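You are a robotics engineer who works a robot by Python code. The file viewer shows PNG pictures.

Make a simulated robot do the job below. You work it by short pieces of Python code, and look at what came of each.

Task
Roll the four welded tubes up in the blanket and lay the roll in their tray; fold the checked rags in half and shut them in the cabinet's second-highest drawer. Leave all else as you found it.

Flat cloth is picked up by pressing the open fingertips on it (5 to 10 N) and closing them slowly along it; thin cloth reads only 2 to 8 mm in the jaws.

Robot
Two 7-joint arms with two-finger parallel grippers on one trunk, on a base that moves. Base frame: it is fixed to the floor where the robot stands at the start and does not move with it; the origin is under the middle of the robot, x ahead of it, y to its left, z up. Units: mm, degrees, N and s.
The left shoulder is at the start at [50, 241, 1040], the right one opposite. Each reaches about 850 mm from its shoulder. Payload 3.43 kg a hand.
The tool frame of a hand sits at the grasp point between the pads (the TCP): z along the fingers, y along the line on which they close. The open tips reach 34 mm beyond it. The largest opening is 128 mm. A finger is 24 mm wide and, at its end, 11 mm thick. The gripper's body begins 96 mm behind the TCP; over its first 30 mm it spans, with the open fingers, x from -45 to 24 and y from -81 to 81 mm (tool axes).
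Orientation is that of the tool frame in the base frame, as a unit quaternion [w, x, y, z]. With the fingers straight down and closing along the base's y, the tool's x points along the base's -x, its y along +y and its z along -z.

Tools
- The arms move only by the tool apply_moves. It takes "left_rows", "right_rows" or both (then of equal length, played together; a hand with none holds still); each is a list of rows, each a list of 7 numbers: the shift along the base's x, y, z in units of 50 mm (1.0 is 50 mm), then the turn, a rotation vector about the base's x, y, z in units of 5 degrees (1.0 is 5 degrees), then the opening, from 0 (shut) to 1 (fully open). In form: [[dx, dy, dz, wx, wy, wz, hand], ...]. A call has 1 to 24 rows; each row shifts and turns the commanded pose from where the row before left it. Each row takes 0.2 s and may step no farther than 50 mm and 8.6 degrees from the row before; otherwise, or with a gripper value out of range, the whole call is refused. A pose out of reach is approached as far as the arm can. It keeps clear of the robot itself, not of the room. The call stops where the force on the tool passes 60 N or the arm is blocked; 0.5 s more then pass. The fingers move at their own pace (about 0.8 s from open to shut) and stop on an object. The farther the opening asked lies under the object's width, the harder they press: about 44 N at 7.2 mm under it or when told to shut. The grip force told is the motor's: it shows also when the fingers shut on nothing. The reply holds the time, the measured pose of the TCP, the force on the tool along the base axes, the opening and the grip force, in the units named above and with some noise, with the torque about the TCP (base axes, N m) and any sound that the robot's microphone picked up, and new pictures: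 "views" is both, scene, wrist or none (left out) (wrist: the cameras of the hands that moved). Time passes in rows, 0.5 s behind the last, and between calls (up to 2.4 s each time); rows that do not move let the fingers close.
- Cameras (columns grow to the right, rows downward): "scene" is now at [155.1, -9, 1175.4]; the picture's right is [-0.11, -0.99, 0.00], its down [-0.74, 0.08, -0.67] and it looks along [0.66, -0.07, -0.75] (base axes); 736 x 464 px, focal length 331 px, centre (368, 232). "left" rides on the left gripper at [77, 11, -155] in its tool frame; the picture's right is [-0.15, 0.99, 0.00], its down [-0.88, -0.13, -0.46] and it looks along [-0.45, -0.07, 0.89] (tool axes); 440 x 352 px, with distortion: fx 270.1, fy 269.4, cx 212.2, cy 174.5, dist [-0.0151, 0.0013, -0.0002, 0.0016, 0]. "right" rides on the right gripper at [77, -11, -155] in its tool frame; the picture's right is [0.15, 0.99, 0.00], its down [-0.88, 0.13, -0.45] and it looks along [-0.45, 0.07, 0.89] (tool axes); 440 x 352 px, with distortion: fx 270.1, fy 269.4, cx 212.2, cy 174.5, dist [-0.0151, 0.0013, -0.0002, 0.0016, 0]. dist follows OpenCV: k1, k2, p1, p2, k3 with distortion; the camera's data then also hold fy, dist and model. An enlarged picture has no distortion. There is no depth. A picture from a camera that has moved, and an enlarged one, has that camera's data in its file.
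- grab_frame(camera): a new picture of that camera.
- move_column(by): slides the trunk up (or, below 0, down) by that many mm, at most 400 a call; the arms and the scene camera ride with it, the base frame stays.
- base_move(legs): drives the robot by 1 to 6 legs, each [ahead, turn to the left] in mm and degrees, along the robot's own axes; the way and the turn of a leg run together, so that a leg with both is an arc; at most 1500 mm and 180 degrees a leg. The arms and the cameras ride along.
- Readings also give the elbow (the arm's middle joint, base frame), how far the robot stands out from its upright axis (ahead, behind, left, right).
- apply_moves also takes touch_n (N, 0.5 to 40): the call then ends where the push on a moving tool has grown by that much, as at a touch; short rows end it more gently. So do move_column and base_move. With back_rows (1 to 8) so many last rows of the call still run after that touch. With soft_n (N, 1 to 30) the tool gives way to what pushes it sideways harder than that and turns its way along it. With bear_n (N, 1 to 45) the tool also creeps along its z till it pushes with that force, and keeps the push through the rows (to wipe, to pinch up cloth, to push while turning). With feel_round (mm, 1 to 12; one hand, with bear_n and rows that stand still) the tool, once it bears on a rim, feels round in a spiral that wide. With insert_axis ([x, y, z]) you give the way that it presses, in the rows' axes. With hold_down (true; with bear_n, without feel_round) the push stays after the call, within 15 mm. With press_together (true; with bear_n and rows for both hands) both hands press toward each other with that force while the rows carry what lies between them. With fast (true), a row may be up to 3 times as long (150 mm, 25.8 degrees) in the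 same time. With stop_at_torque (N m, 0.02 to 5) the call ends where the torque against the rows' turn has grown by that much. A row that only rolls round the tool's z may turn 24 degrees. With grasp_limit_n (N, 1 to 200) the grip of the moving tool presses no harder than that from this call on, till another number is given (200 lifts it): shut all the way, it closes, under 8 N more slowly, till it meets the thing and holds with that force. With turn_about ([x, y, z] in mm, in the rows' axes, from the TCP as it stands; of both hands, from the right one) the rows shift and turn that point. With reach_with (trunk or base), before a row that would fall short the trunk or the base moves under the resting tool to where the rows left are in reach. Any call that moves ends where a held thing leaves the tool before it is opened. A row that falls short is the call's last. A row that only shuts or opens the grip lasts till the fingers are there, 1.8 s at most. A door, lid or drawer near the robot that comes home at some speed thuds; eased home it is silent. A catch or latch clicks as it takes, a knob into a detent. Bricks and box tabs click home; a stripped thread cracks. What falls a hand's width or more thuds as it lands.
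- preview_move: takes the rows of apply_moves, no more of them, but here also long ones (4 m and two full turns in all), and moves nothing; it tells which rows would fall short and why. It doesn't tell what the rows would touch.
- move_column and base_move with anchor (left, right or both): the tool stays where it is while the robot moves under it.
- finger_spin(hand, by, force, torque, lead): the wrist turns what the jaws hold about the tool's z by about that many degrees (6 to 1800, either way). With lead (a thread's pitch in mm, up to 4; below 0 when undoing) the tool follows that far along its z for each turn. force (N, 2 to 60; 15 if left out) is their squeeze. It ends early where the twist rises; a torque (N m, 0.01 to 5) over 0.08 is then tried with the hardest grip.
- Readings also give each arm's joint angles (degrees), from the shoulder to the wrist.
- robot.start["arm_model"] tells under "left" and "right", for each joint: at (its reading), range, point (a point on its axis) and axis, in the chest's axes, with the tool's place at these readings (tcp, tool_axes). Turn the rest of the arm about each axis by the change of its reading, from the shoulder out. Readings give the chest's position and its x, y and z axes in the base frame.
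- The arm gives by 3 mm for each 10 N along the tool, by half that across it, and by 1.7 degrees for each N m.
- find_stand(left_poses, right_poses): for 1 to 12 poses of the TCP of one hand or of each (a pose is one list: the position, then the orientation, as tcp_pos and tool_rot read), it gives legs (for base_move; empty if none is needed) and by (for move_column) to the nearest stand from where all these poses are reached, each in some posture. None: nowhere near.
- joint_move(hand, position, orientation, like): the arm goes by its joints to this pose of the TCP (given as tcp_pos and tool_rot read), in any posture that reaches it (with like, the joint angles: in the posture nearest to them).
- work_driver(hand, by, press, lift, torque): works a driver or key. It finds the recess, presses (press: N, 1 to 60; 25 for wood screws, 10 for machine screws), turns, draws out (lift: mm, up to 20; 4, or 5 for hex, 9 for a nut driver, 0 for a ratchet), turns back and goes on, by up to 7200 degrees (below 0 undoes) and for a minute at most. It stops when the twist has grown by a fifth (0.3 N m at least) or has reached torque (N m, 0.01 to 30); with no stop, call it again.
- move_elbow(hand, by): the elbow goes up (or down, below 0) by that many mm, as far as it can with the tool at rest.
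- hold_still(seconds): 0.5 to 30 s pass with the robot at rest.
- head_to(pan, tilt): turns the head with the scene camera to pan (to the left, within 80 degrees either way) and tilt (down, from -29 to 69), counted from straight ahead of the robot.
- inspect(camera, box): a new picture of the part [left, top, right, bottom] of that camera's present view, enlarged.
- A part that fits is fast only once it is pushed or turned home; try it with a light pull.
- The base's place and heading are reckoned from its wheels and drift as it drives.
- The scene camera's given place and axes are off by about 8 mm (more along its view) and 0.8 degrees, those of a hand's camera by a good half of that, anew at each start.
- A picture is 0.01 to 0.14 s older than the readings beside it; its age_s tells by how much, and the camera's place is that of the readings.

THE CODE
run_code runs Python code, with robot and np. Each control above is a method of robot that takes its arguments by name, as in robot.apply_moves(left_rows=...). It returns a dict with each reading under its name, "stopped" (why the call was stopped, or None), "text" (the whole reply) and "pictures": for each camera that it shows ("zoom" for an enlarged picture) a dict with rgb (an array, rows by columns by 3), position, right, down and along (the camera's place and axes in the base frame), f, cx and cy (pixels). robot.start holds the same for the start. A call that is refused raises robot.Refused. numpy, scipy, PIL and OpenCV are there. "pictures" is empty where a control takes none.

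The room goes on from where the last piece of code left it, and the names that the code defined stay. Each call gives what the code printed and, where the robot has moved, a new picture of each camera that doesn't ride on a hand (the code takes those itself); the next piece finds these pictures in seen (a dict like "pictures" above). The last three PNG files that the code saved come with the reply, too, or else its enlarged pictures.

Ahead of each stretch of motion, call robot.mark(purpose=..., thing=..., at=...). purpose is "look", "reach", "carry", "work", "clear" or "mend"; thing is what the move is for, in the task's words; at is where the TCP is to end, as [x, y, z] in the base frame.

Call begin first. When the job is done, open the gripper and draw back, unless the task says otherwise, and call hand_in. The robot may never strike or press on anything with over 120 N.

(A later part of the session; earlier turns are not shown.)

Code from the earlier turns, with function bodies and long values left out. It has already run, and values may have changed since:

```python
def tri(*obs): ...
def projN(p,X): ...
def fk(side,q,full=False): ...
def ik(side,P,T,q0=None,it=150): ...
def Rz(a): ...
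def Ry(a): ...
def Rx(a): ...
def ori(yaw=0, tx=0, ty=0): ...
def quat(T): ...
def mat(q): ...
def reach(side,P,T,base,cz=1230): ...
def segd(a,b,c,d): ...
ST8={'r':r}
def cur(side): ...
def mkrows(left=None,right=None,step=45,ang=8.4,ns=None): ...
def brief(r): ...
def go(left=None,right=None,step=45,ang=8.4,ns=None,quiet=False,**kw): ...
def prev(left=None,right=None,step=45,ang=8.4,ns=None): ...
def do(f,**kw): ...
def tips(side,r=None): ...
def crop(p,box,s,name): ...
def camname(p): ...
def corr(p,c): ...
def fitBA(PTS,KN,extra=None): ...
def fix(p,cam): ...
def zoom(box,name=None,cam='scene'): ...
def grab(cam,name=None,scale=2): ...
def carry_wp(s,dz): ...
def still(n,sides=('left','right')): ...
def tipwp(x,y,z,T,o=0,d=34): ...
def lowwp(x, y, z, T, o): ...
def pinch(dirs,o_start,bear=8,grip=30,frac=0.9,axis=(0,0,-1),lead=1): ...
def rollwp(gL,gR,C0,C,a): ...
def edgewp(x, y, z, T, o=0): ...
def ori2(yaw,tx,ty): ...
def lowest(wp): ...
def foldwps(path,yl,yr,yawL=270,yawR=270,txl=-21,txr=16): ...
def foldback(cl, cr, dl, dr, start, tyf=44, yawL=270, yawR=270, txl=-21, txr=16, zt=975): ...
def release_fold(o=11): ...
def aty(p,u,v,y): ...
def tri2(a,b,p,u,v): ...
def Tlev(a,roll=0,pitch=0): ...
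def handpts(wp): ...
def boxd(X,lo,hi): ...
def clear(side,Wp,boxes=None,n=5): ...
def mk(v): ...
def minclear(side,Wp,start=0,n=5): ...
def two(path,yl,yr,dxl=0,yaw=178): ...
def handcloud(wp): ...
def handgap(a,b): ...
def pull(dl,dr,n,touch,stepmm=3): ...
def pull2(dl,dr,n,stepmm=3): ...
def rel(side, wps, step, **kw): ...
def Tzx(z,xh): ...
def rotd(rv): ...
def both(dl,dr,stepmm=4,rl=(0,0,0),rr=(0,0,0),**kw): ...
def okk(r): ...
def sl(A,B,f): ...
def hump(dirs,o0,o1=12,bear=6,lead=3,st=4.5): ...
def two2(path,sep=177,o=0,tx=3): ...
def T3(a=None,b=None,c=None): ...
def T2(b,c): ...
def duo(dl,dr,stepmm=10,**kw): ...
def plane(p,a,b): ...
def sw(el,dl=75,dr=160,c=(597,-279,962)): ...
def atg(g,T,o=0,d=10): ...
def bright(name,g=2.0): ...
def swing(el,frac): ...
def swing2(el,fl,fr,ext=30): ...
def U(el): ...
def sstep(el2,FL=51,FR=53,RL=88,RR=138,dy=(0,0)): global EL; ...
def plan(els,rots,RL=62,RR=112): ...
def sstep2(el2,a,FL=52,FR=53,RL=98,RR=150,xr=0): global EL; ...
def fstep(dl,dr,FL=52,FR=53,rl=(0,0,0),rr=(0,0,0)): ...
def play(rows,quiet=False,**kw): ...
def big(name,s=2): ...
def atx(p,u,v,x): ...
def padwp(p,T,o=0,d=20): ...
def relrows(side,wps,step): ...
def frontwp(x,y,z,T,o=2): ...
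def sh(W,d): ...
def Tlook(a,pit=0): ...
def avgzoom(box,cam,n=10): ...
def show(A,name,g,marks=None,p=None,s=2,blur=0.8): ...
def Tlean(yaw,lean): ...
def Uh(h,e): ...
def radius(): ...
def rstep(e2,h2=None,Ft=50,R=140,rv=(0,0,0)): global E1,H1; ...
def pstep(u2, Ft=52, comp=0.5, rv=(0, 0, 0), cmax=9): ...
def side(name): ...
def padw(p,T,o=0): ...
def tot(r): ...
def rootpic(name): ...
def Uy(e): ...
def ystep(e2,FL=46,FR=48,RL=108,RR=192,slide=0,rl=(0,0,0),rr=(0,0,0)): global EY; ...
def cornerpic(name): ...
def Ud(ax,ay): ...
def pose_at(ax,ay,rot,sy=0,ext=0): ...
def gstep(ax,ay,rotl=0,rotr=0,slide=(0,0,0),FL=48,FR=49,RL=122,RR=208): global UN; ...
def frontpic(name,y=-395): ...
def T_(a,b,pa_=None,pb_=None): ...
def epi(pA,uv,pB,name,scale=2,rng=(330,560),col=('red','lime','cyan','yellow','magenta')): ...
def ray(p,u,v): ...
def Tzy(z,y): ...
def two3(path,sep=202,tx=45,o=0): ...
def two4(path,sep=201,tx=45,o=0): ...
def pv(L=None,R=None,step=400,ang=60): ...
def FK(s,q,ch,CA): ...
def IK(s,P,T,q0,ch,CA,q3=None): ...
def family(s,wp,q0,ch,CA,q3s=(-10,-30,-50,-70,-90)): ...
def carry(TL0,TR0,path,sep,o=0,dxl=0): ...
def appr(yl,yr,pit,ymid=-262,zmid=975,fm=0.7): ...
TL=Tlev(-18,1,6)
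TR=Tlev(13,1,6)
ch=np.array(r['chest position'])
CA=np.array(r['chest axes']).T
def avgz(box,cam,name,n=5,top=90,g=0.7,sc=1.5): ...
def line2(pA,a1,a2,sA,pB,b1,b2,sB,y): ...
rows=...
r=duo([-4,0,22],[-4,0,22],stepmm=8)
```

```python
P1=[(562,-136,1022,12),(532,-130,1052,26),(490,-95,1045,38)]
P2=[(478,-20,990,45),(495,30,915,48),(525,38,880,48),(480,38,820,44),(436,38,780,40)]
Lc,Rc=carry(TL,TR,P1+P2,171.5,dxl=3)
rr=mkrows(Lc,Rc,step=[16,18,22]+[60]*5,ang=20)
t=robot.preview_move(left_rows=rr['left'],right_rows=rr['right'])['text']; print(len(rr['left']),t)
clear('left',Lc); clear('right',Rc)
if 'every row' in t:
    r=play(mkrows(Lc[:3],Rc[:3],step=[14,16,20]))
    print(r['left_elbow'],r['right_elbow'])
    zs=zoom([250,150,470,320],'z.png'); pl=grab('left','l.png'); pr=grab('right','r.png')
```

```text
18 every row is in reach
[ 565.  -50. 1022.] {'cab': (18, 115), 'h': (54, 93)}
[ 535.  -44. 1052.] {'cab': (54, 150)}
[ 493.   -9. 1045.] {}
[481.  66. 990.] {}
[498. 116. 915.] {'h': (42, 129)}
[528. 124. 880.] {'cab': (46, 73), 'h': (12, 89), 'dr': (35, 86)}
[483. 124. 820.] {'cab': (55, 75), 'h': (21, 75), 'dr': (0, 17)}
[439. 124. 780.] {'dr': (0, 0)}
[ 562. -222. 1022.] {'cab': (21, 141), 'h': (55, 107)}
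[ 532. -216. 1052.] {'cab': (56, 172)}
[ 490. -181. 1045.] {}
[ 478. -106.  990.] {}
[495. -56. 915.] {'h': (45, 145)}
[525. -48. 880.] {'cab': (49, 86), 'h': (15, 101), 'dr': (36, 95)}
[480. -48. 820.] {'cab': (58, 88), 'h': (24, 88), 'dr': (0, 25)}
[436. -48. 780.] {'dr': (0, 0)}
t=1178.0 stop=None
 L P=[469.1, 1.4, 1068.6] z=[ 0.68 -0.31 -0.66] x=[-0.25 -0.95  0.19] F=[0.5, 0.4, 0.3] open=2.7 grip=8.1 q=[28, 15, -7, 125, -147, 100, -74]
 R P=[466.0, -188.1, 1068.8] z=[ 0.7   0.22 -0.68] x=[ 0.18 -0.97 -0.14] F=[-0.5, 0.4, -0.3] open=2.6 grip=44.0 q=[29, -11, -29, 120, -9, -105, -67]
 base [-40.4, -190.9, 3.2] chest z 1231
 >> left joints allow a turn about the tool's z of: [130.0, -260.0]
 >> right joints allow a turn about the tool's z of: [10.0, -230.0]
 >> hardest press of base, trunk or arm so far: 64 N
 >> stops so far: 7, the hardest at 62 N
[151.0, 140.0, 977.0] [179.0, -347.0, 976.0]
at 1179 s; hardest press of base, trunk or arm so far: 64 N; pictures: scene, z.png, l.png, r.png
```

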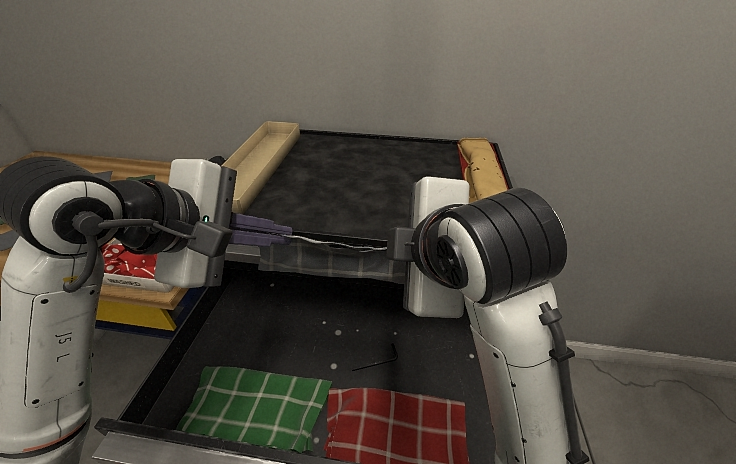

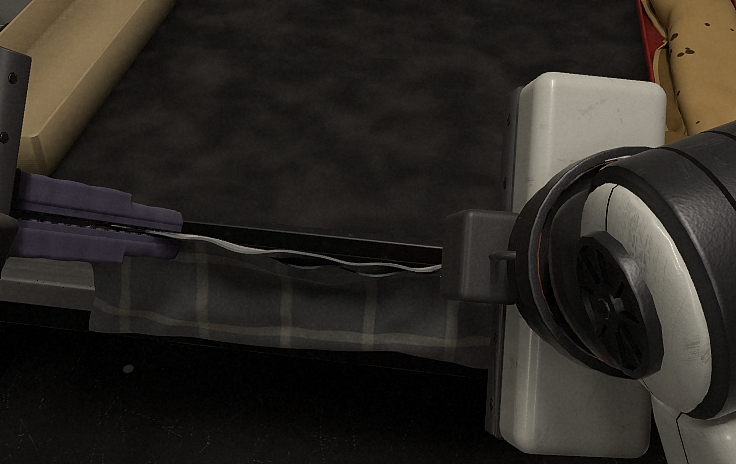

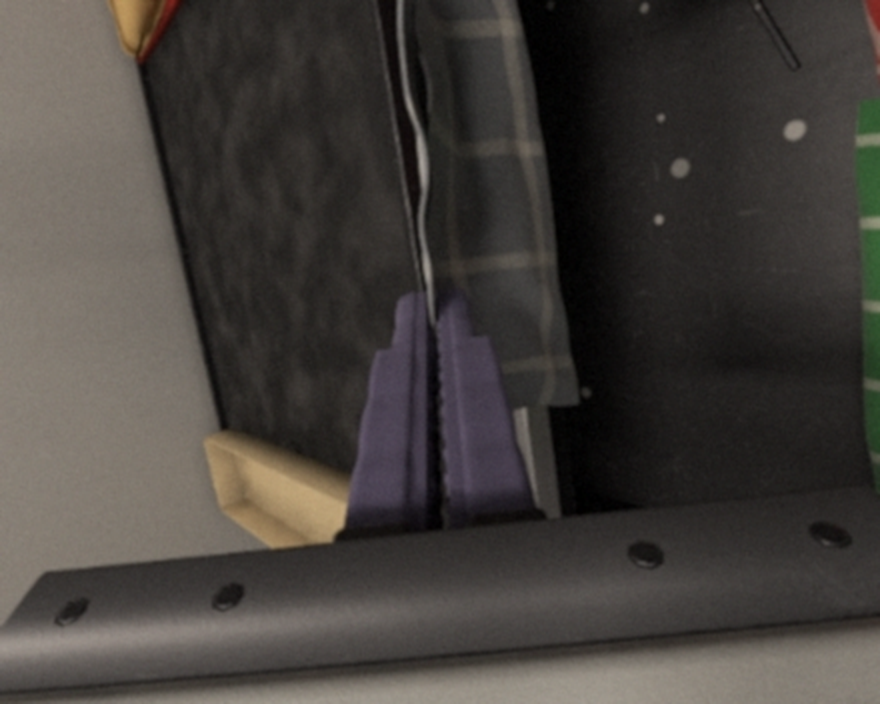

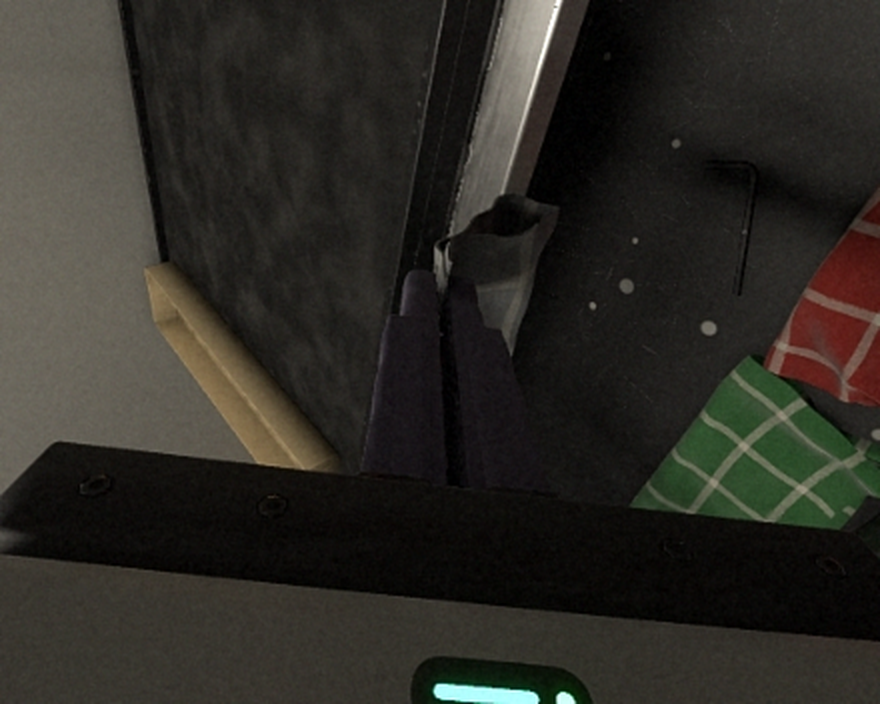

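```python
print('fold left',tri((zs,90,331),(pl,579/2,404/2)),'s2',tri((zs,203,337),(pl,556/2,258/2)))
for s in ('left','right'):
    P,T,o=cur(s); print(s,(P+34*T[:,2]).round(1))
BOX2={'top':([585,-425,838],[1050,252,970]),'h1':([552,-372,904],[600,214,930]),'floor':([222,-388,700],[900,225,759.5]),'front':([222,-388,700],[275,225,836]),
      'wallL':([222,213,700],[900,260,828]),'wallR':([222,-420,700],[900,-378,828]),'green':([290,-85,700],[418,168,782])}
P2=[(480,-25,990,44),(497,32,920,46),(520,40,878,46),(500,40,840,44),(462,40,803,41),(438,40,780,38)]
Lc,Rc=carry(TL,TR,P2,171.5,dxl=3)
clear('left',Lc,BOX2); clear('right',Rc,BOX2)
rr=mkrows(Lc,Rc,step=[35,30,20,20,20,16])
print(len(rr['left']),robot.preview_move(left_rows=rr['left'],right_rows=rr['right'])['text'])
r=ST8['r']
for s,W in (('left',Lc),('right',Rc)):
    qq=np.array(r[s+'_joint angles'],float)
    for w in W[::2]+W[-1:]:
        qq,e=IK(s,w[0],w[1],qq,ch,CA); _,_,pts,loc=FK(s,qq,ch,CA); print(s,qq.round(0),round(e,1),'elbow',pts[3].round(0),'wrist',pts[5].round(0))
```

```text
fold left (array([501.395,  55.179, 951.979]), [0.4, 0.4]) s2 (array([491.172, -22.474, 968.442]), [0.3, 0.3])
left [ 492.3   -9.1 1046.1]
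right [ 489.7 -180.5 1045.7]
[483.  61. 990.] {}
[500. 118. 920.] {'h1': (41, 134)}
[523. 126. 878.] {'top': (51, 79), 'h1': (26, 92)}
[503. 126. 840.] {'top': (55, 79), 'h1': (33, 74), 'wallL': (69, 45)}
[465. 126. 803.] {'floor': (34, 70), 'front': (98, 36), 'wallL': (52, 2), 'green': (31, 61)}
[441. 126. 780.] {'floor': (10, 40), 'front': (62, 0), 'wallL': (41, 0), 'green': (2, 30)}
[ 480. -111.  990.] {}
[497. -54. 920.] {'h1': (44, 151)}
[520. -46. 878.] {'top': (54, 93), 'h1': (29, 103)}
[500. -46. 840.] {'top': (59, 93), 'h1': (37, 87)}
[462. -46. 803.] {'floor': (34, 77), 'front': (95, 34), 'green': (30, 57)}
[438. -46. 780.] {'floor': (11, 47), 'front': (58, 0), 'green': (3, 29)}
19 every row is in reach
left [  22.   21.    2.  120. -139.   98.  -83.] 0.0 elbow [114. 170. 969.] wrist [ 319.  144. 1188.]
left [  17.   22.    5.   98. -137.   81. -100.] 0.0 elbow [ 91. 177. 963.] wrist [ 366.  209. 1081.]
left [  -2.   19.   11.  103. -135.   66. -110.] 0.0 elbow [ -0. 156. 938.] wrist [291. 209. 992.]
left [  -9.   17.   12.  104. -131.   59. -117.] 0.0 elbow [-36. 147. 937.] wrist [257. 209. 959.]
right [  27.  -17.  -35.  108.  -13. -100.  -60.] 0.0 elbow [ 161. -318.  977.] wrist [ 311. -171. 1192.]
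right [ 27. -20. -37.  81. -14. -78. -53.] 0.0 elbow [ 158. -304.  981.] wrist [ 358. -106. 1086.]
right [ 13. -14. -46.  85. -24. -66. -44.] 0.0 elbow [  95. -335.  944.] wrist [ 283. -106.  996.]
right [  8. -12. -49.  85. -31. -61. -38.] 0.0 elbow [  71. -347.  936.] wrist [ 249. -106.  963.]
at 1179 s; hardest press of base, trunk or arm so far: 64 N; pictures: scene
```

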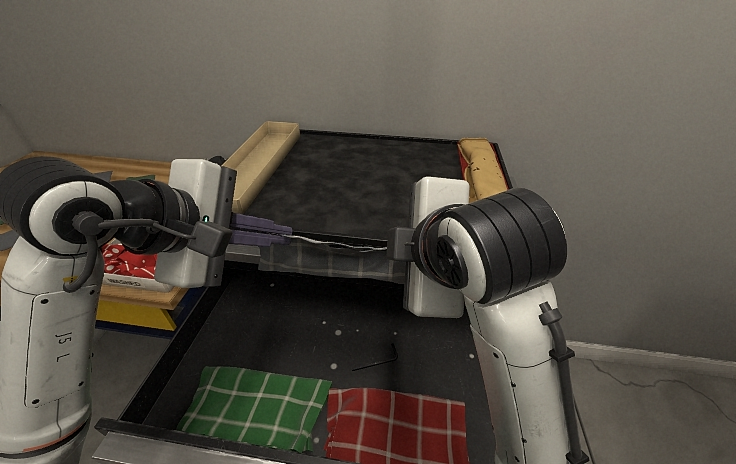

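```python
P2=[(482,-30,990,45),(503,20,920,49),(536,27,866,50),(516,27,826,51),(480,27,796,52),(452,27,779,52)]
Lc,Rc=carry(TL,TR,P2,171,dxl=3)
clear('left',Lc,BOX2); clear('right',Rc,BOX2)
rr=mkrows(Lc,Rc,step=[35,30,20,16,16,12])
print(len(rr['left']),robot.preview_move(left_rows=rr['left'],right_rows=rr['right'])['text'])
print([round(float(handgap(a,b)),0) if np.isscalar(handgap(a,b)) else handgap(a,b) for a,b in zip(Lc,Rc)])
```

```text
[485.  56. 990.] {}
[506. 106. 920.] {'h1': (35, 125)}
[539. 112. 866.] {'top': (35, 52), 'h1': (13, 67)}
[519. 112. 826.] {'top': (39, 49), 'h1': (21, 41), 'floor': (58, 115), 'wallL': (79, 49)}
[483. 112. 796.] {'h1': (61, 41), 'floor': (28, 88), 'wallL': (66, 24), 'green': (44, 72)}
[455. 112. 779.] {'floor': (11, 71), 'front': (102, 43), 'wallL': (64, 15), 'green': (12, 57)}
[ 482. -116.  990.] {}
[503. -66. 920.] {'h1': (38, 146)}
[536. -59. 866.] {'top': (38, 65), 'h1': (16, 84)}
[516. -59. 826.] {'top': (42, 62), 'h1': (23, 54), 'floor': (58, 124)}
[480. -59. 796.] {'h1': (65, 54), 'floor': (29, 97), 'green': (42, 79)}
[452. -59. 779.] {'floor': (12, 80), 'front': (99, 39), 'green': (10, 64)}
19 every row is in reach
[67.0, 67.0, 67.0, 67.0, 67.0, 67.0]
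at 1179 s; hardest press of base, trunk or arm so far: 64 N; pictures: scene
```

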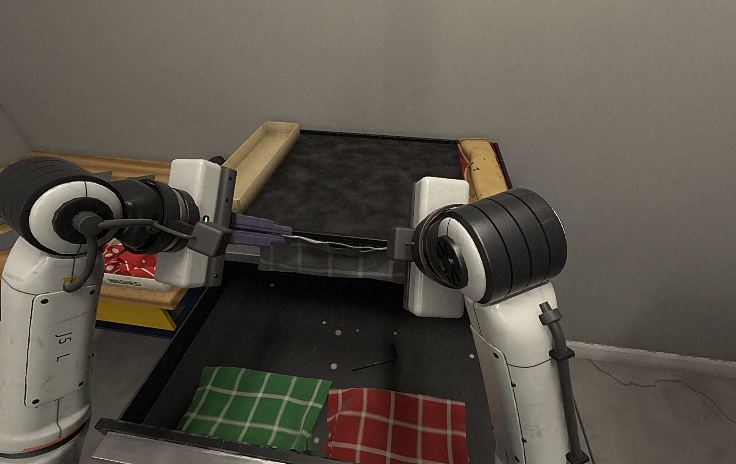

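```python
P2=[(482,-35,990,45),(503,15,920,49),(528,22,866,50),(512,22,826,51),(480,22,796,52),(453,22,779,52)]
Lc,Rc=carry(TL,TR,P2,171,dxl=3)
rr=mkrows(Lc,Rc,step=[32,28,18,16,16,12])
t=robot.preview_move(left_rows=rr['left'],right_rows=rr['right'])['text']; print(len(rr['left']),t)
if 'every row' in t:
    robot.mark(purpose='carry',thing='grey checked rag',at=[float(v) for v in Rc[-1][0]])
    r=play(rr)
    print(r['left_elbow'],r['right_elbow'])
    zs=zoom([180,270,400,420],'z.png'); pl=grab('left','l.png'); pr=grab('right','r.png')
```

```text
20 every row is in reach
t=1183.5 stop=None
 L P=[439.9, 117.3, 805.5] z=[ 0.5  -0.3  -0.81] x=[-0.19 -0.95  0.24] F=[0.1, 0.1, 0.7] open=2.7 grip=8.6 q=[3, 27, -2, 99, -134, 69, -95]
 R P=[436.2, -71.0, 805.8] z=[ 0.51  0.22 -0.83] x=[ 0.14 -0.97 -0.18] F=[-0.7, -0.1, -0.7] open=2.6 grip=43.9 q=[21, -7, -49, 83, -5, -74, -39]
 base [-40.4, -190.8, 3.2] chest z 1231
 >> left joints allow a turn about the tool's z of: [100.0, -120.0]
 >> right joints allow a turn about the tool's z of: [0.0, -210.0]
 >> hardest press of base, trunk or arm so far: 64 N
 >> stops so far: 7, the hardest at 62 N
[24.0, 198.0, 958.0] [142.0, -365.0, 952.0]
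at 1184 s; hardest press of base, trunk or arm so far: 64 N; pictures: scene, z.png, l.png, r.png
```

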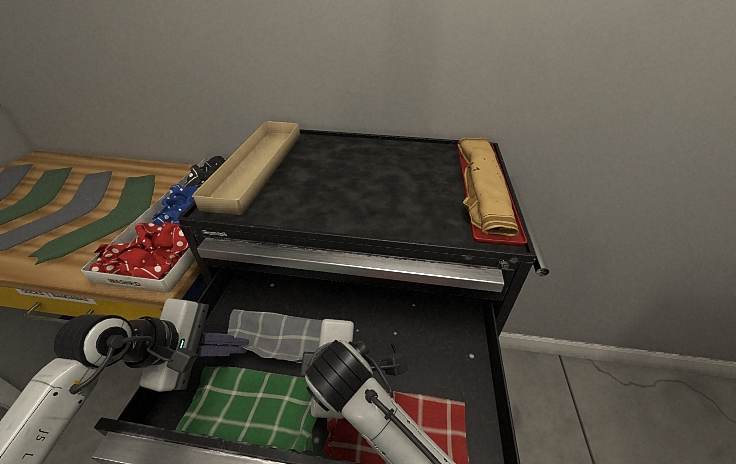

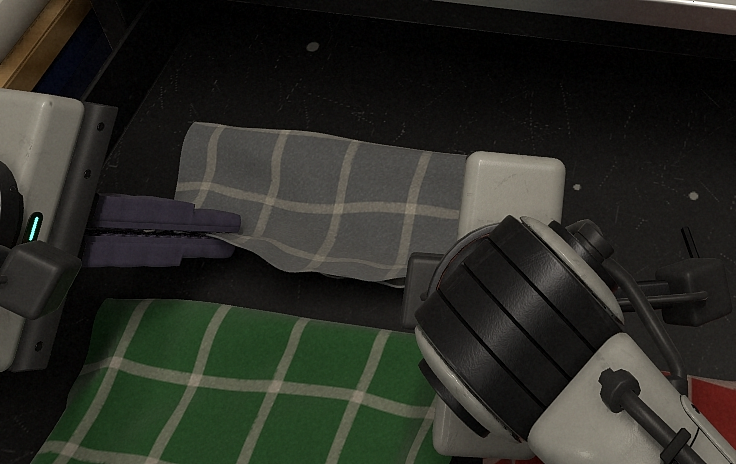

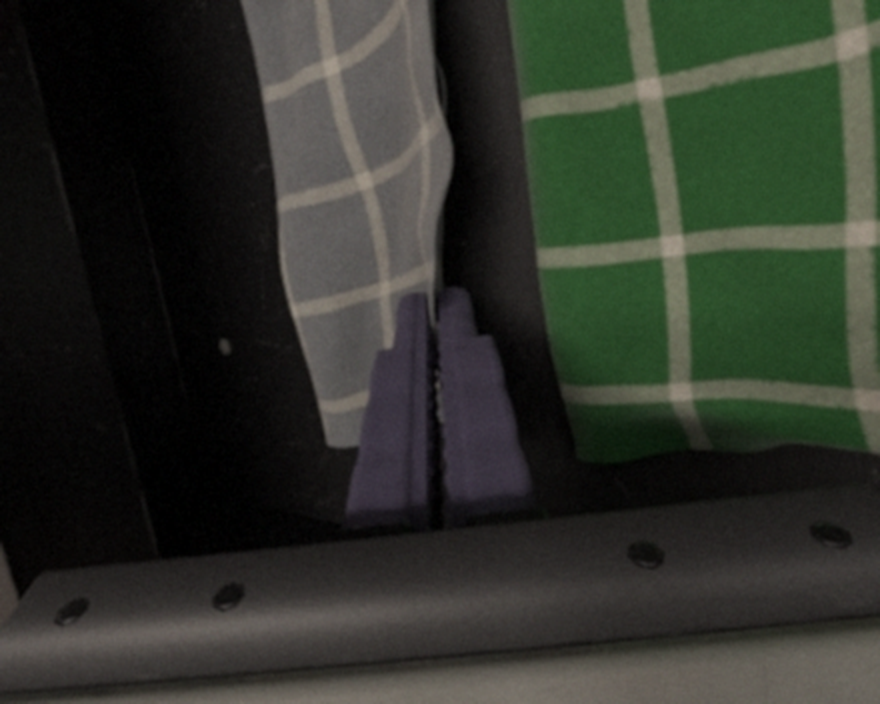

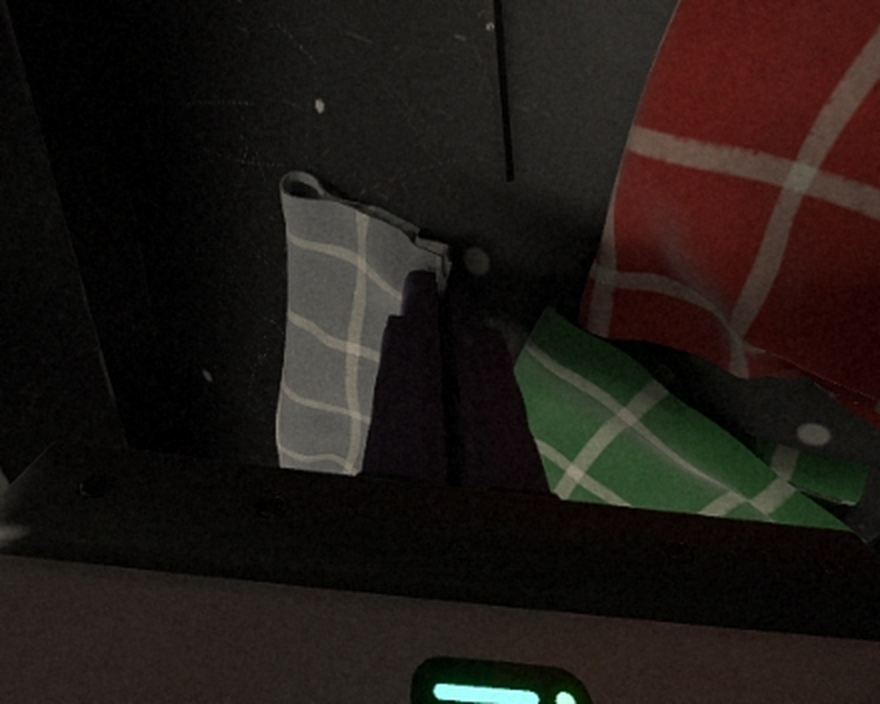

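```python
Pl,Tl,_=cur('left')
d=-Tl[:,2]*6/50
robot.mark(purpose='work',thing='grey checked rag',at=[float(v) for v in Pl+[14,0,0]])
rows={'left':[[0,0,0,0,0,0,10/128],[*map(float,d),0,0,0,10/128],[*map(float,d),0,0,0,10/128],[0,0,0,0,0,0,0]]}
r=play(rows)
zL=avgz([150,60,290,240],'left','l.png',n=6,top=150,g=0.7,sc=2.2)
zs=avgz([205,300,325,375],'scene','z.png',top=140,sc=1.5)
zR=avgz([130,70,280,190],'right','r.png',top=110,sc=2)
```

```text
t=1185.3 stop=None
 L P=[434.3, 120.9, 815.9] z=[ 0.5  -0.3  -0.81] x=[-0.19 -0.95  0.24] F=[1.2, 0.6, -0.6] open=2.0 grip=44.3 q=[2, 28, -1, 101, -133, 70, -94]
 R P=[436.3, -71.0, 806.3] z=[ 0.51  0.22 -0.83] x=[ 0.14 -0.97 -0.18] F=[-0.6, -0.1, -0.8] open=2.6 grip=44.3 q=[21, -7, -49, 83, -5, -74, -39]
 base [-40.4, -190.9, 3.2] chest z 1231
 >> left joints allow a turn about the tool's z of: [100.0, -120.0]
 >> hardest press of base, trunk or arm so far: 64 N
 >> stops so far: 7, the hardest at 62 N
at 1185 s; hardest press of base, trunk or arm so far: 64 N; pictures: scene, l.png, z.png, r.png
```

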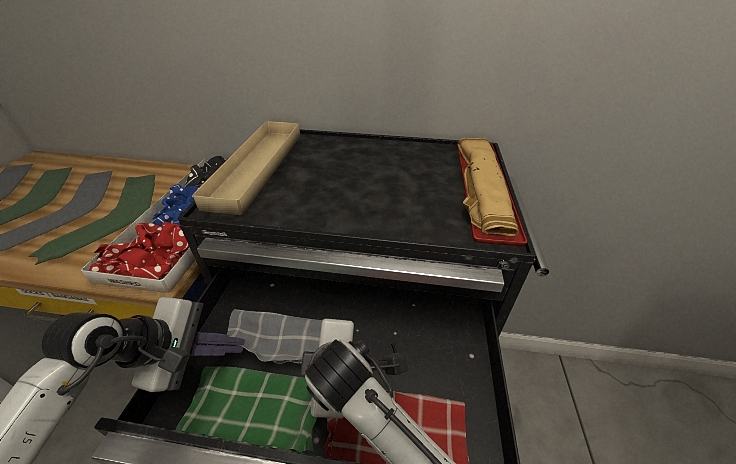

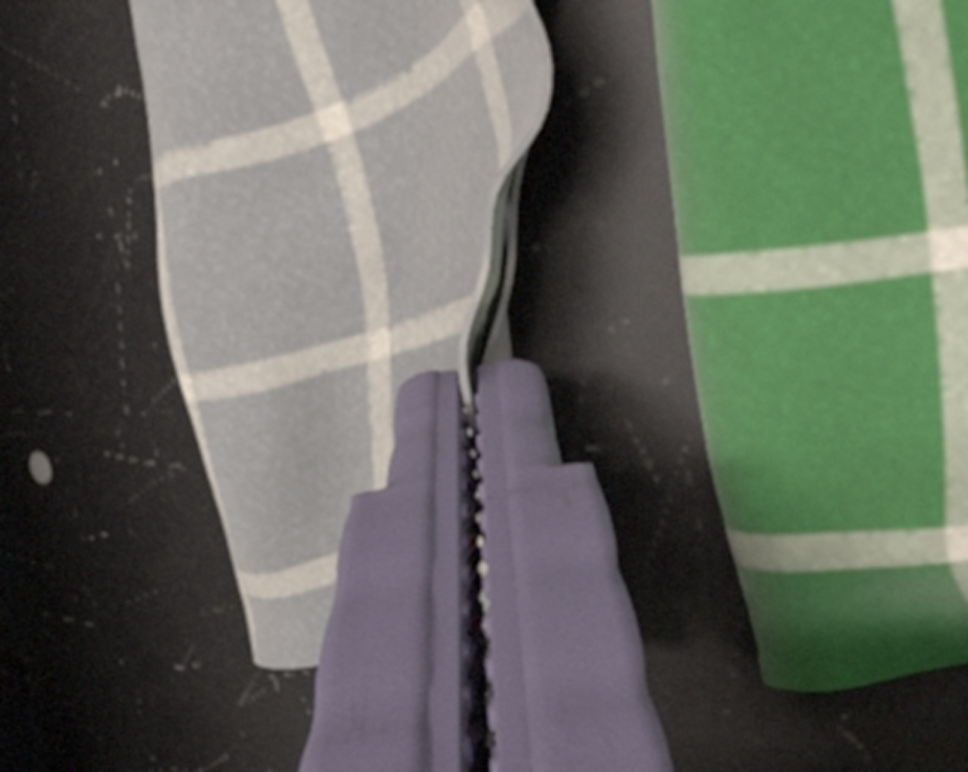

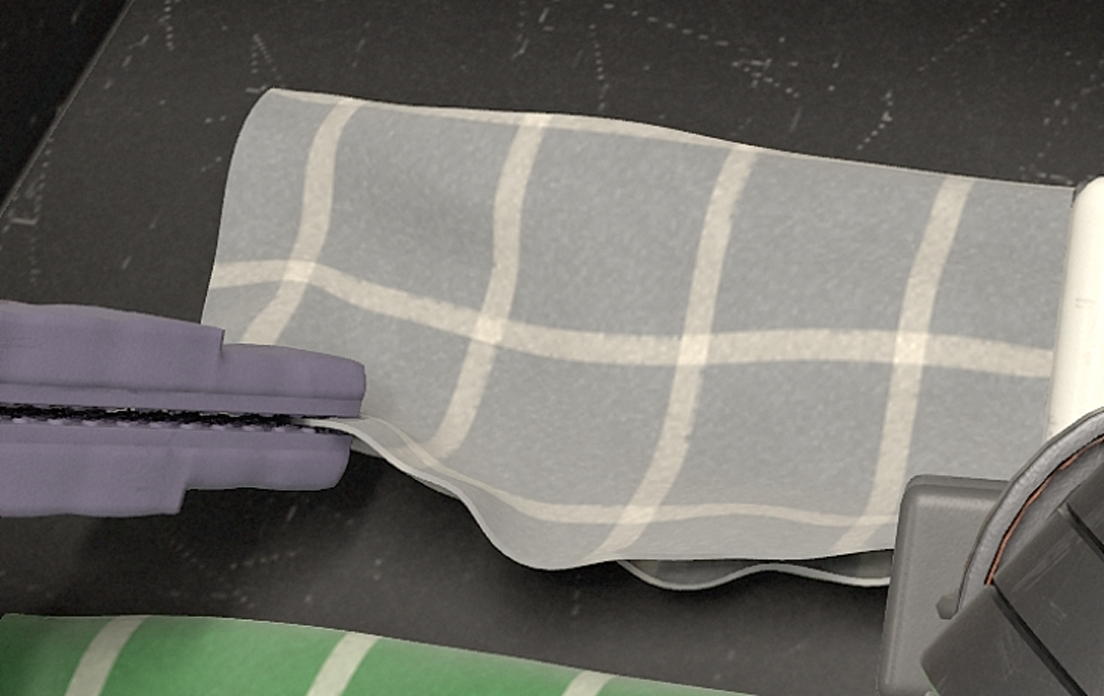

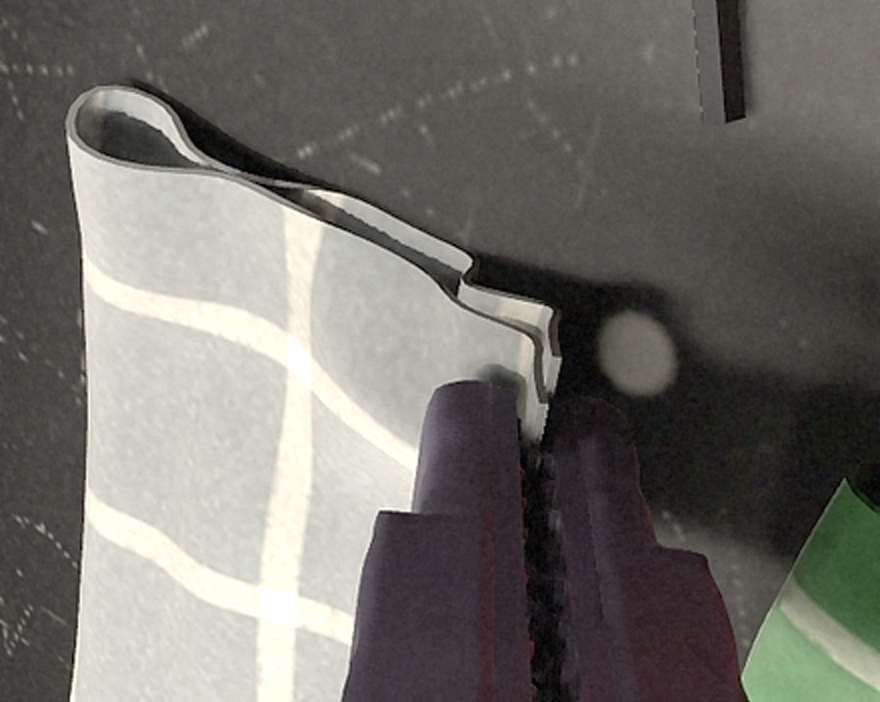

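```python
r=rel('left',[([19,-1,-5],[0,0,0])],5)
zL=avgz([150,60,290,240],'left','l.png',n=6,top=150,g=0.7,sc=2.2)
zs=avgz([205,300,325,375],'scene','z.png',top=140,sc=1.5)
```

```text
None | left [470.1 110.1 783.2] F [-2.3, 1.7, 0.7] 2.9 open 2.0 43.8
at 1187 s; hardest press of base, trunk or arm so far: 64 N; pictures: scene, l.png, z.png
```

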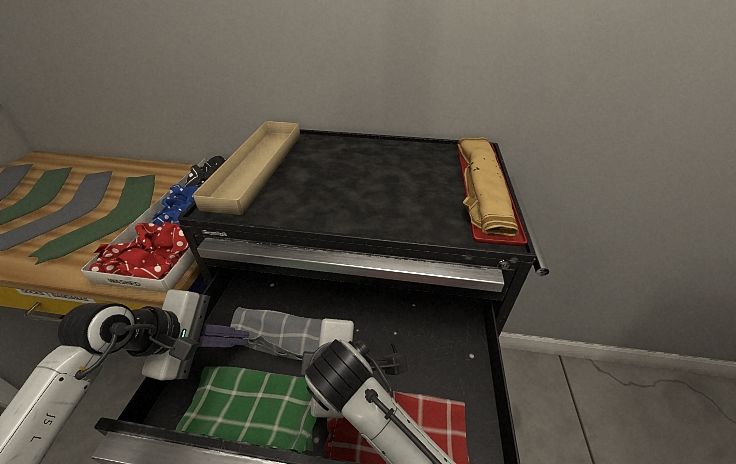

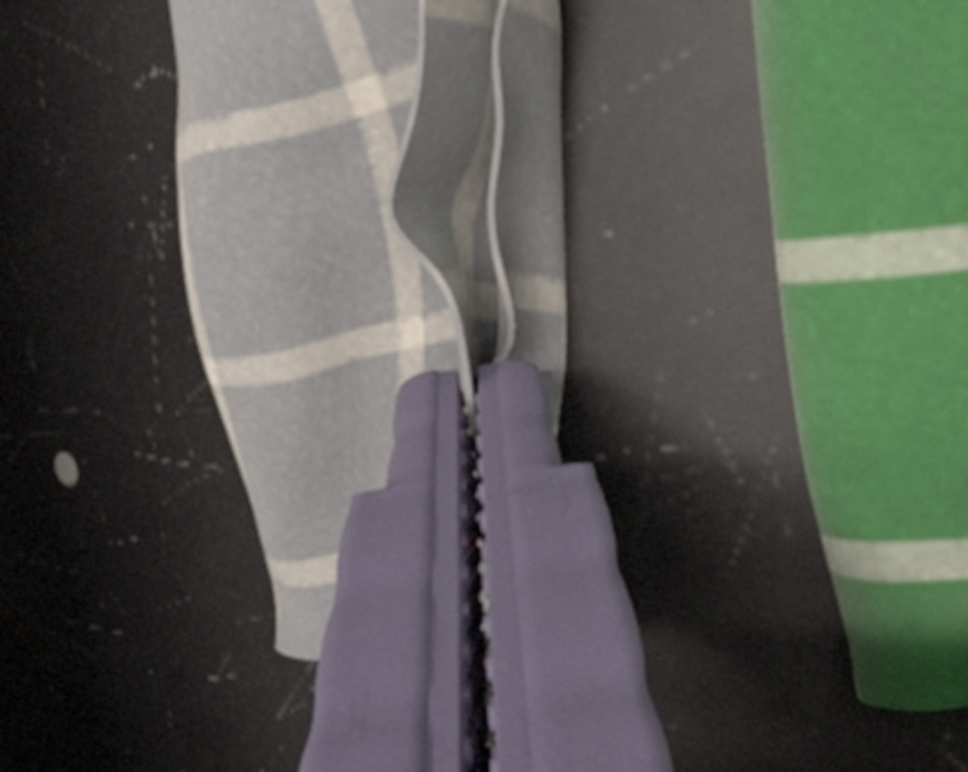

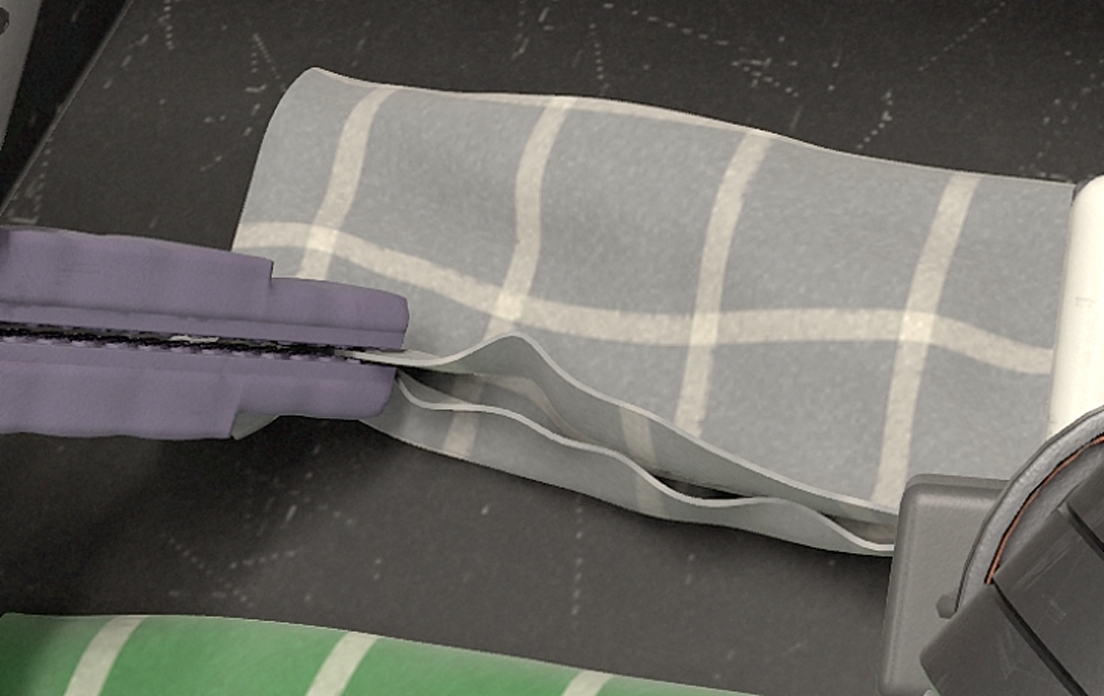

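```python
robot.mark(purpose='mend',thing='grey checked rag',at=[float(v) for v in cur('left')[0]+[-12,0,14]])
r=rel('left',[([-12,0,14],[0,0,0])],6)
zL=avgz([150,60,290,240],'left','l.png',n=6,top=150,g=0.7,sc=2.2)
zs=avgz([205,300,325,375],'scene','z.png',top=140,sc=1.5)
```

```text
None | left [457.9 110.2 797.6] F [-1.1, 1.4, -0.9] 2.0 open 2.0 43.8
at 1188 s; hardest press of base, trunk or arm so far: 64 N; pictures: scene, l.png, z.png
```

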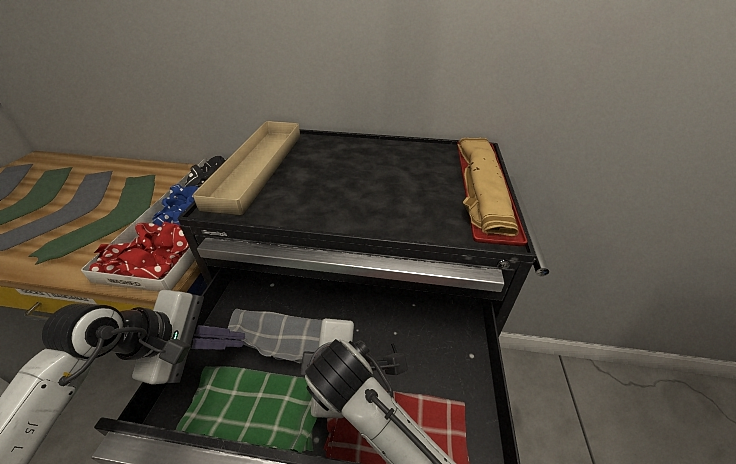

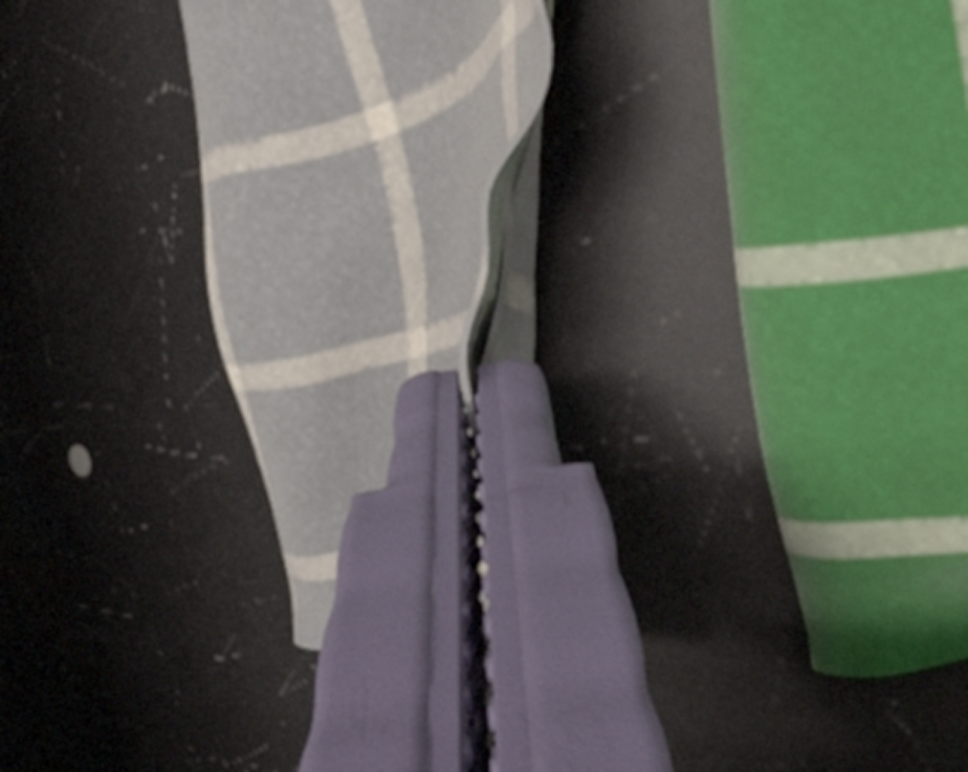

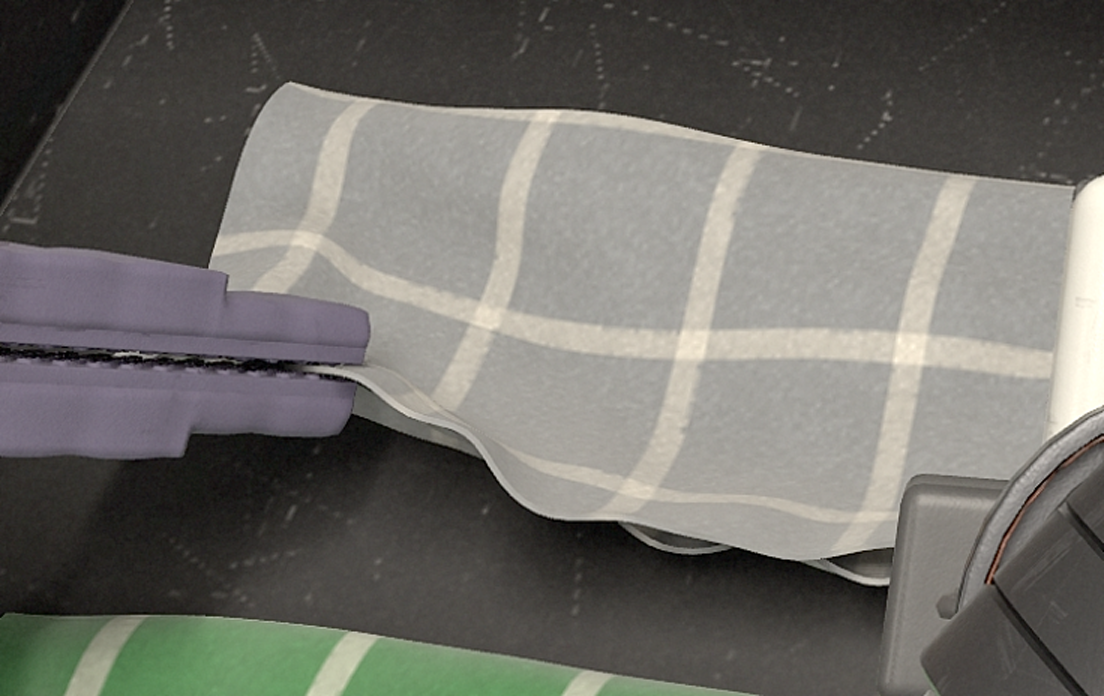

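```python
print(tri((zs,445/1.5,447/1.5),(zL,533/2.2,303/2.2)))
print('top stripe end',tri((zs,452/1.5,418/1.5),(zL,466/2.2,326/2.2)),'top stripe 3 end',tri((zs,615/1.5,518/1.5),(zL,540/2.2,5/2.2)))
zL2=avgz([195,20,275,160],'left','l.png',n=10,top=110,g=0.7,sc=2.4)
zs2=avgz([235,335,305,365],'scene','z.png',n=10,top=110,sc=1.7)
```

```text
(array([462.786,  90.657, 763.634]), [0.5, 0.5])
top stripe end (array([471.341,  91.643, 769.039]), [4.8, 4.8]) top stripe 3 end (array([440.563,  40.909, 783.531]), [0.1, 0.1])
at 1188 s; hardest press of base, trunk or arm so far: 64 N; pictures: l.png, z.png
```

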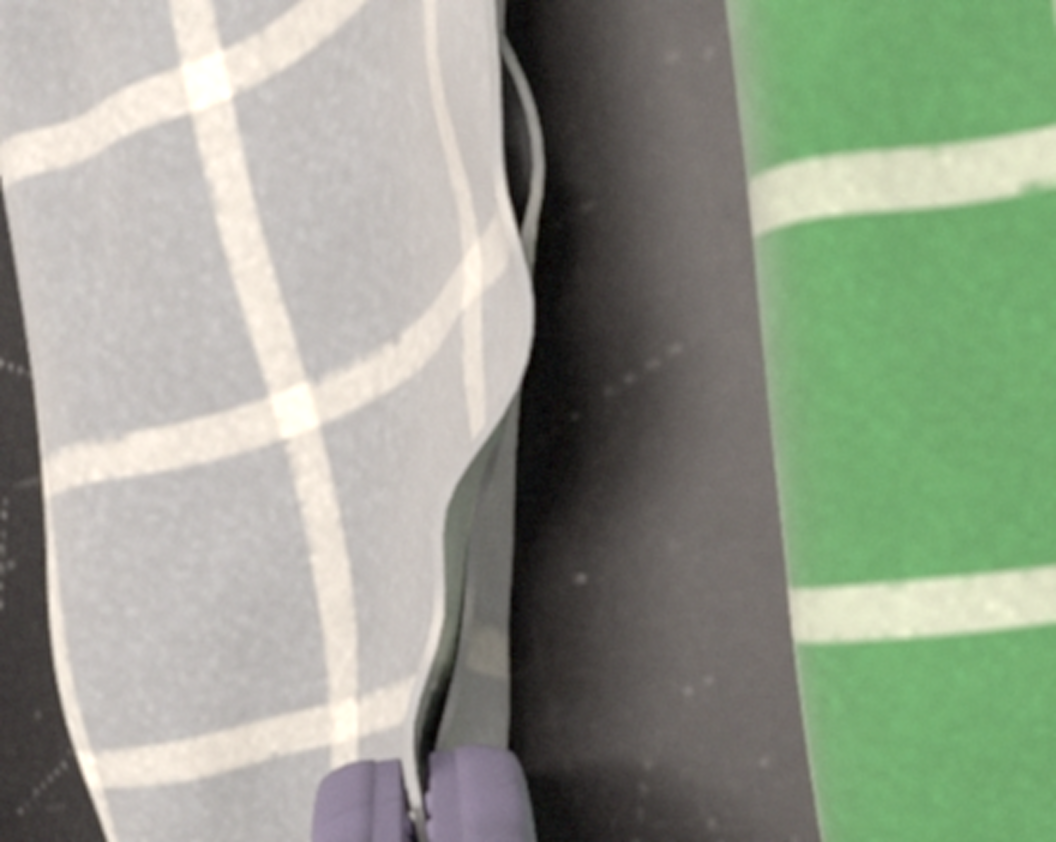

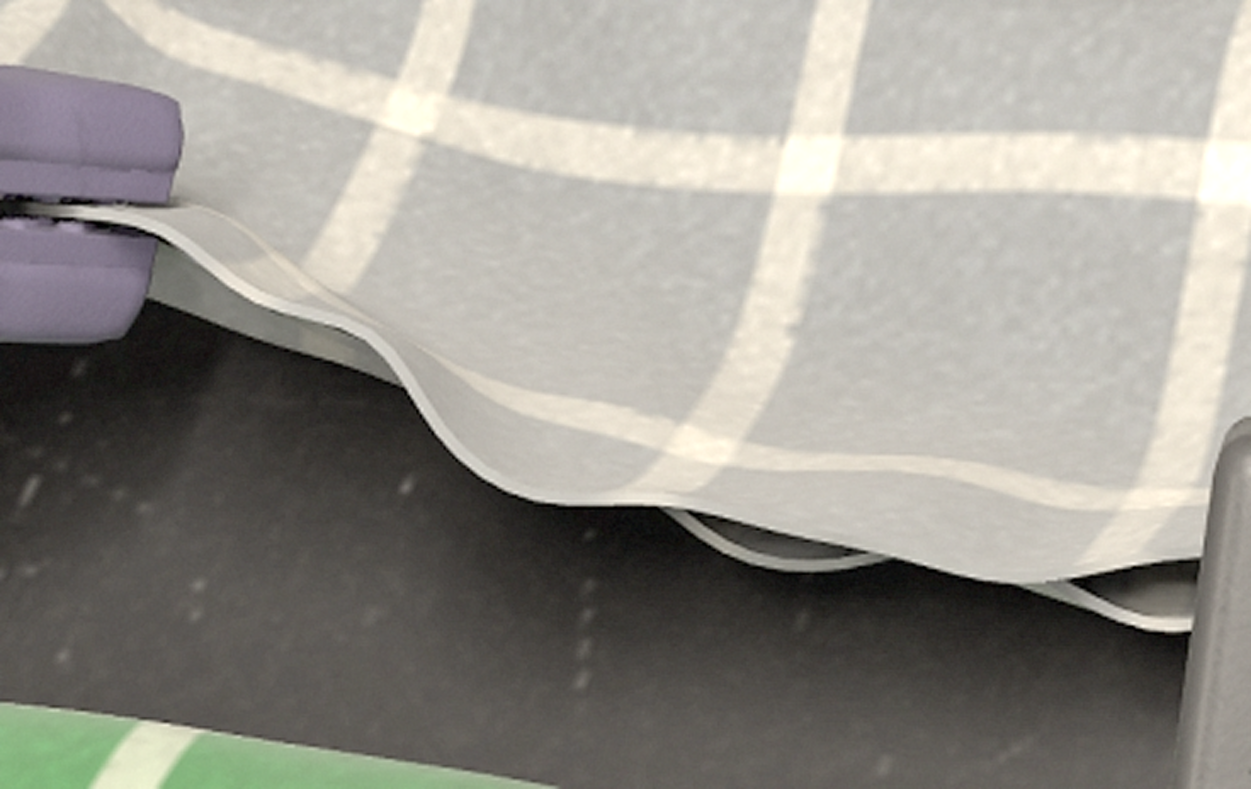

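```python
TLe=Ry(48)@TL; TRe=Ry(48)@TR
L=[tipwp(449,109,778,TLe,0)]; R=[tipwp(447,-63,776.5,TRe,0)]
L+=[tipwp(447,109,779,TLe,14),tipwp(*(np.array([447,109,779])-38*TLe[:,2]),TLe,18),tipwp(405,135,865,Ry(40)@TL,18)]
R+=[tipwp(445,-63,777.5,TRe,14),tipwp(*(np.array([445,-63,777.5])-38*TRe[:,2]),TRe,18),tipwp(400,-130,865,Ry(40)@TR,18)]
clear('left',L,BOX2); clear('right',R,BOX2)
rows=mkrows(L[:3],R[:3],step=[7,5,10],ns=[0,3,0])
t=robot.preview_move(left_rows=rows['left'],right_rows=rows['right'])['text']; print(len(rows['left']),t)
if 'every row' in t:
    n0=len(mkrows(L[:1],R[:1],step=7)['left'])
    r=play({s:rows[s][:n0] for s in rows},True)
    robot.mark(purpose='clear',thing='grey checked rag',at=[float(v) for v in R[2][0]])
    r=play({s:rows[s][n0:] for s in rows})
    zL=avgz([120,0,330,260],'left','l.png',n=4,top=150,g=0.7,sc=2.2)
    zs=avgz([205,295,345,380],'scene','z.png',top=140,sc=1.5)
    zR=avgz([110,50,300,240],'right','r.png',top=110,sc=2)
```

```text
[449. 109. 778.] {'floor': (9, 61), 'front': (88, 28), 'wallL': (62, 18), 'green': (5, 46)}
[447. 109. 779.] {'floor': (6, 61), 'front': (79, 27), 'wallL': (61, 18), 'green': (2, 47)}
[426. 121. 808.] {'floor': (12, 68), 'front': (76, 25), 'wallL': (59, 15), 'green': (3, 53)}
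[405. 135. 865.] {'floor': (45, 99), 'front': (78, 28), 'wallL': (61, 31), 'green': (23, 87)}
[447. -63. 776.] {'floor': (9, 68), 'front': (85, 24), 'green': (5, 56)}
[445. -63. 778.] {'floor': (5, 68), 'front': (76, 23), 'green': (2, 56)}
[423. -72. 808.] {'floor': (11, 75), 'front': (73, 22), 'green': (0, 63)}
[ 400. -130.  865.] {'floor': (45, 107), 'front': (74, 31), 'green': (25, 97)}
11 every row is in reach
t=1192.4 stop=None
 L P=[406.6, 130.5, 833.9] z=[ 0.56 -0.31 -0.77] x=[-0.21 -0.95  0.23] F=[-0.9, 0.7, -0.6] open=18.0 grip=0.0 q=[-5, 30, 4, 109, -131, 67, -96]
 R P=[403.6, -78.9, 833.7] z=[ 0.57  0.23 -0.79] x=[ 0.16 -0.97 -0.17] F=[0.2, 0.4, -1.5] open=18.2 grip=0.2 q=[16, -4, -53, 95, -11, -78, -37]
 base [-40.4, -190.8, 3.2] chest z 1231
 >> left joints allow a turn about the tool's z of: [110.0, -120.0]
 >> right joints allow a turn about the tool's z of: [0.0, -220.0]
 >> hardest press of base, trunk or arm so far: 64 N
 >> stops so far: 7, the hardest at 62 N
at 1192 s; hardest press of base, trunk or arm so far: 64 N; pictures: scene, l.png, z.png, r.png
```

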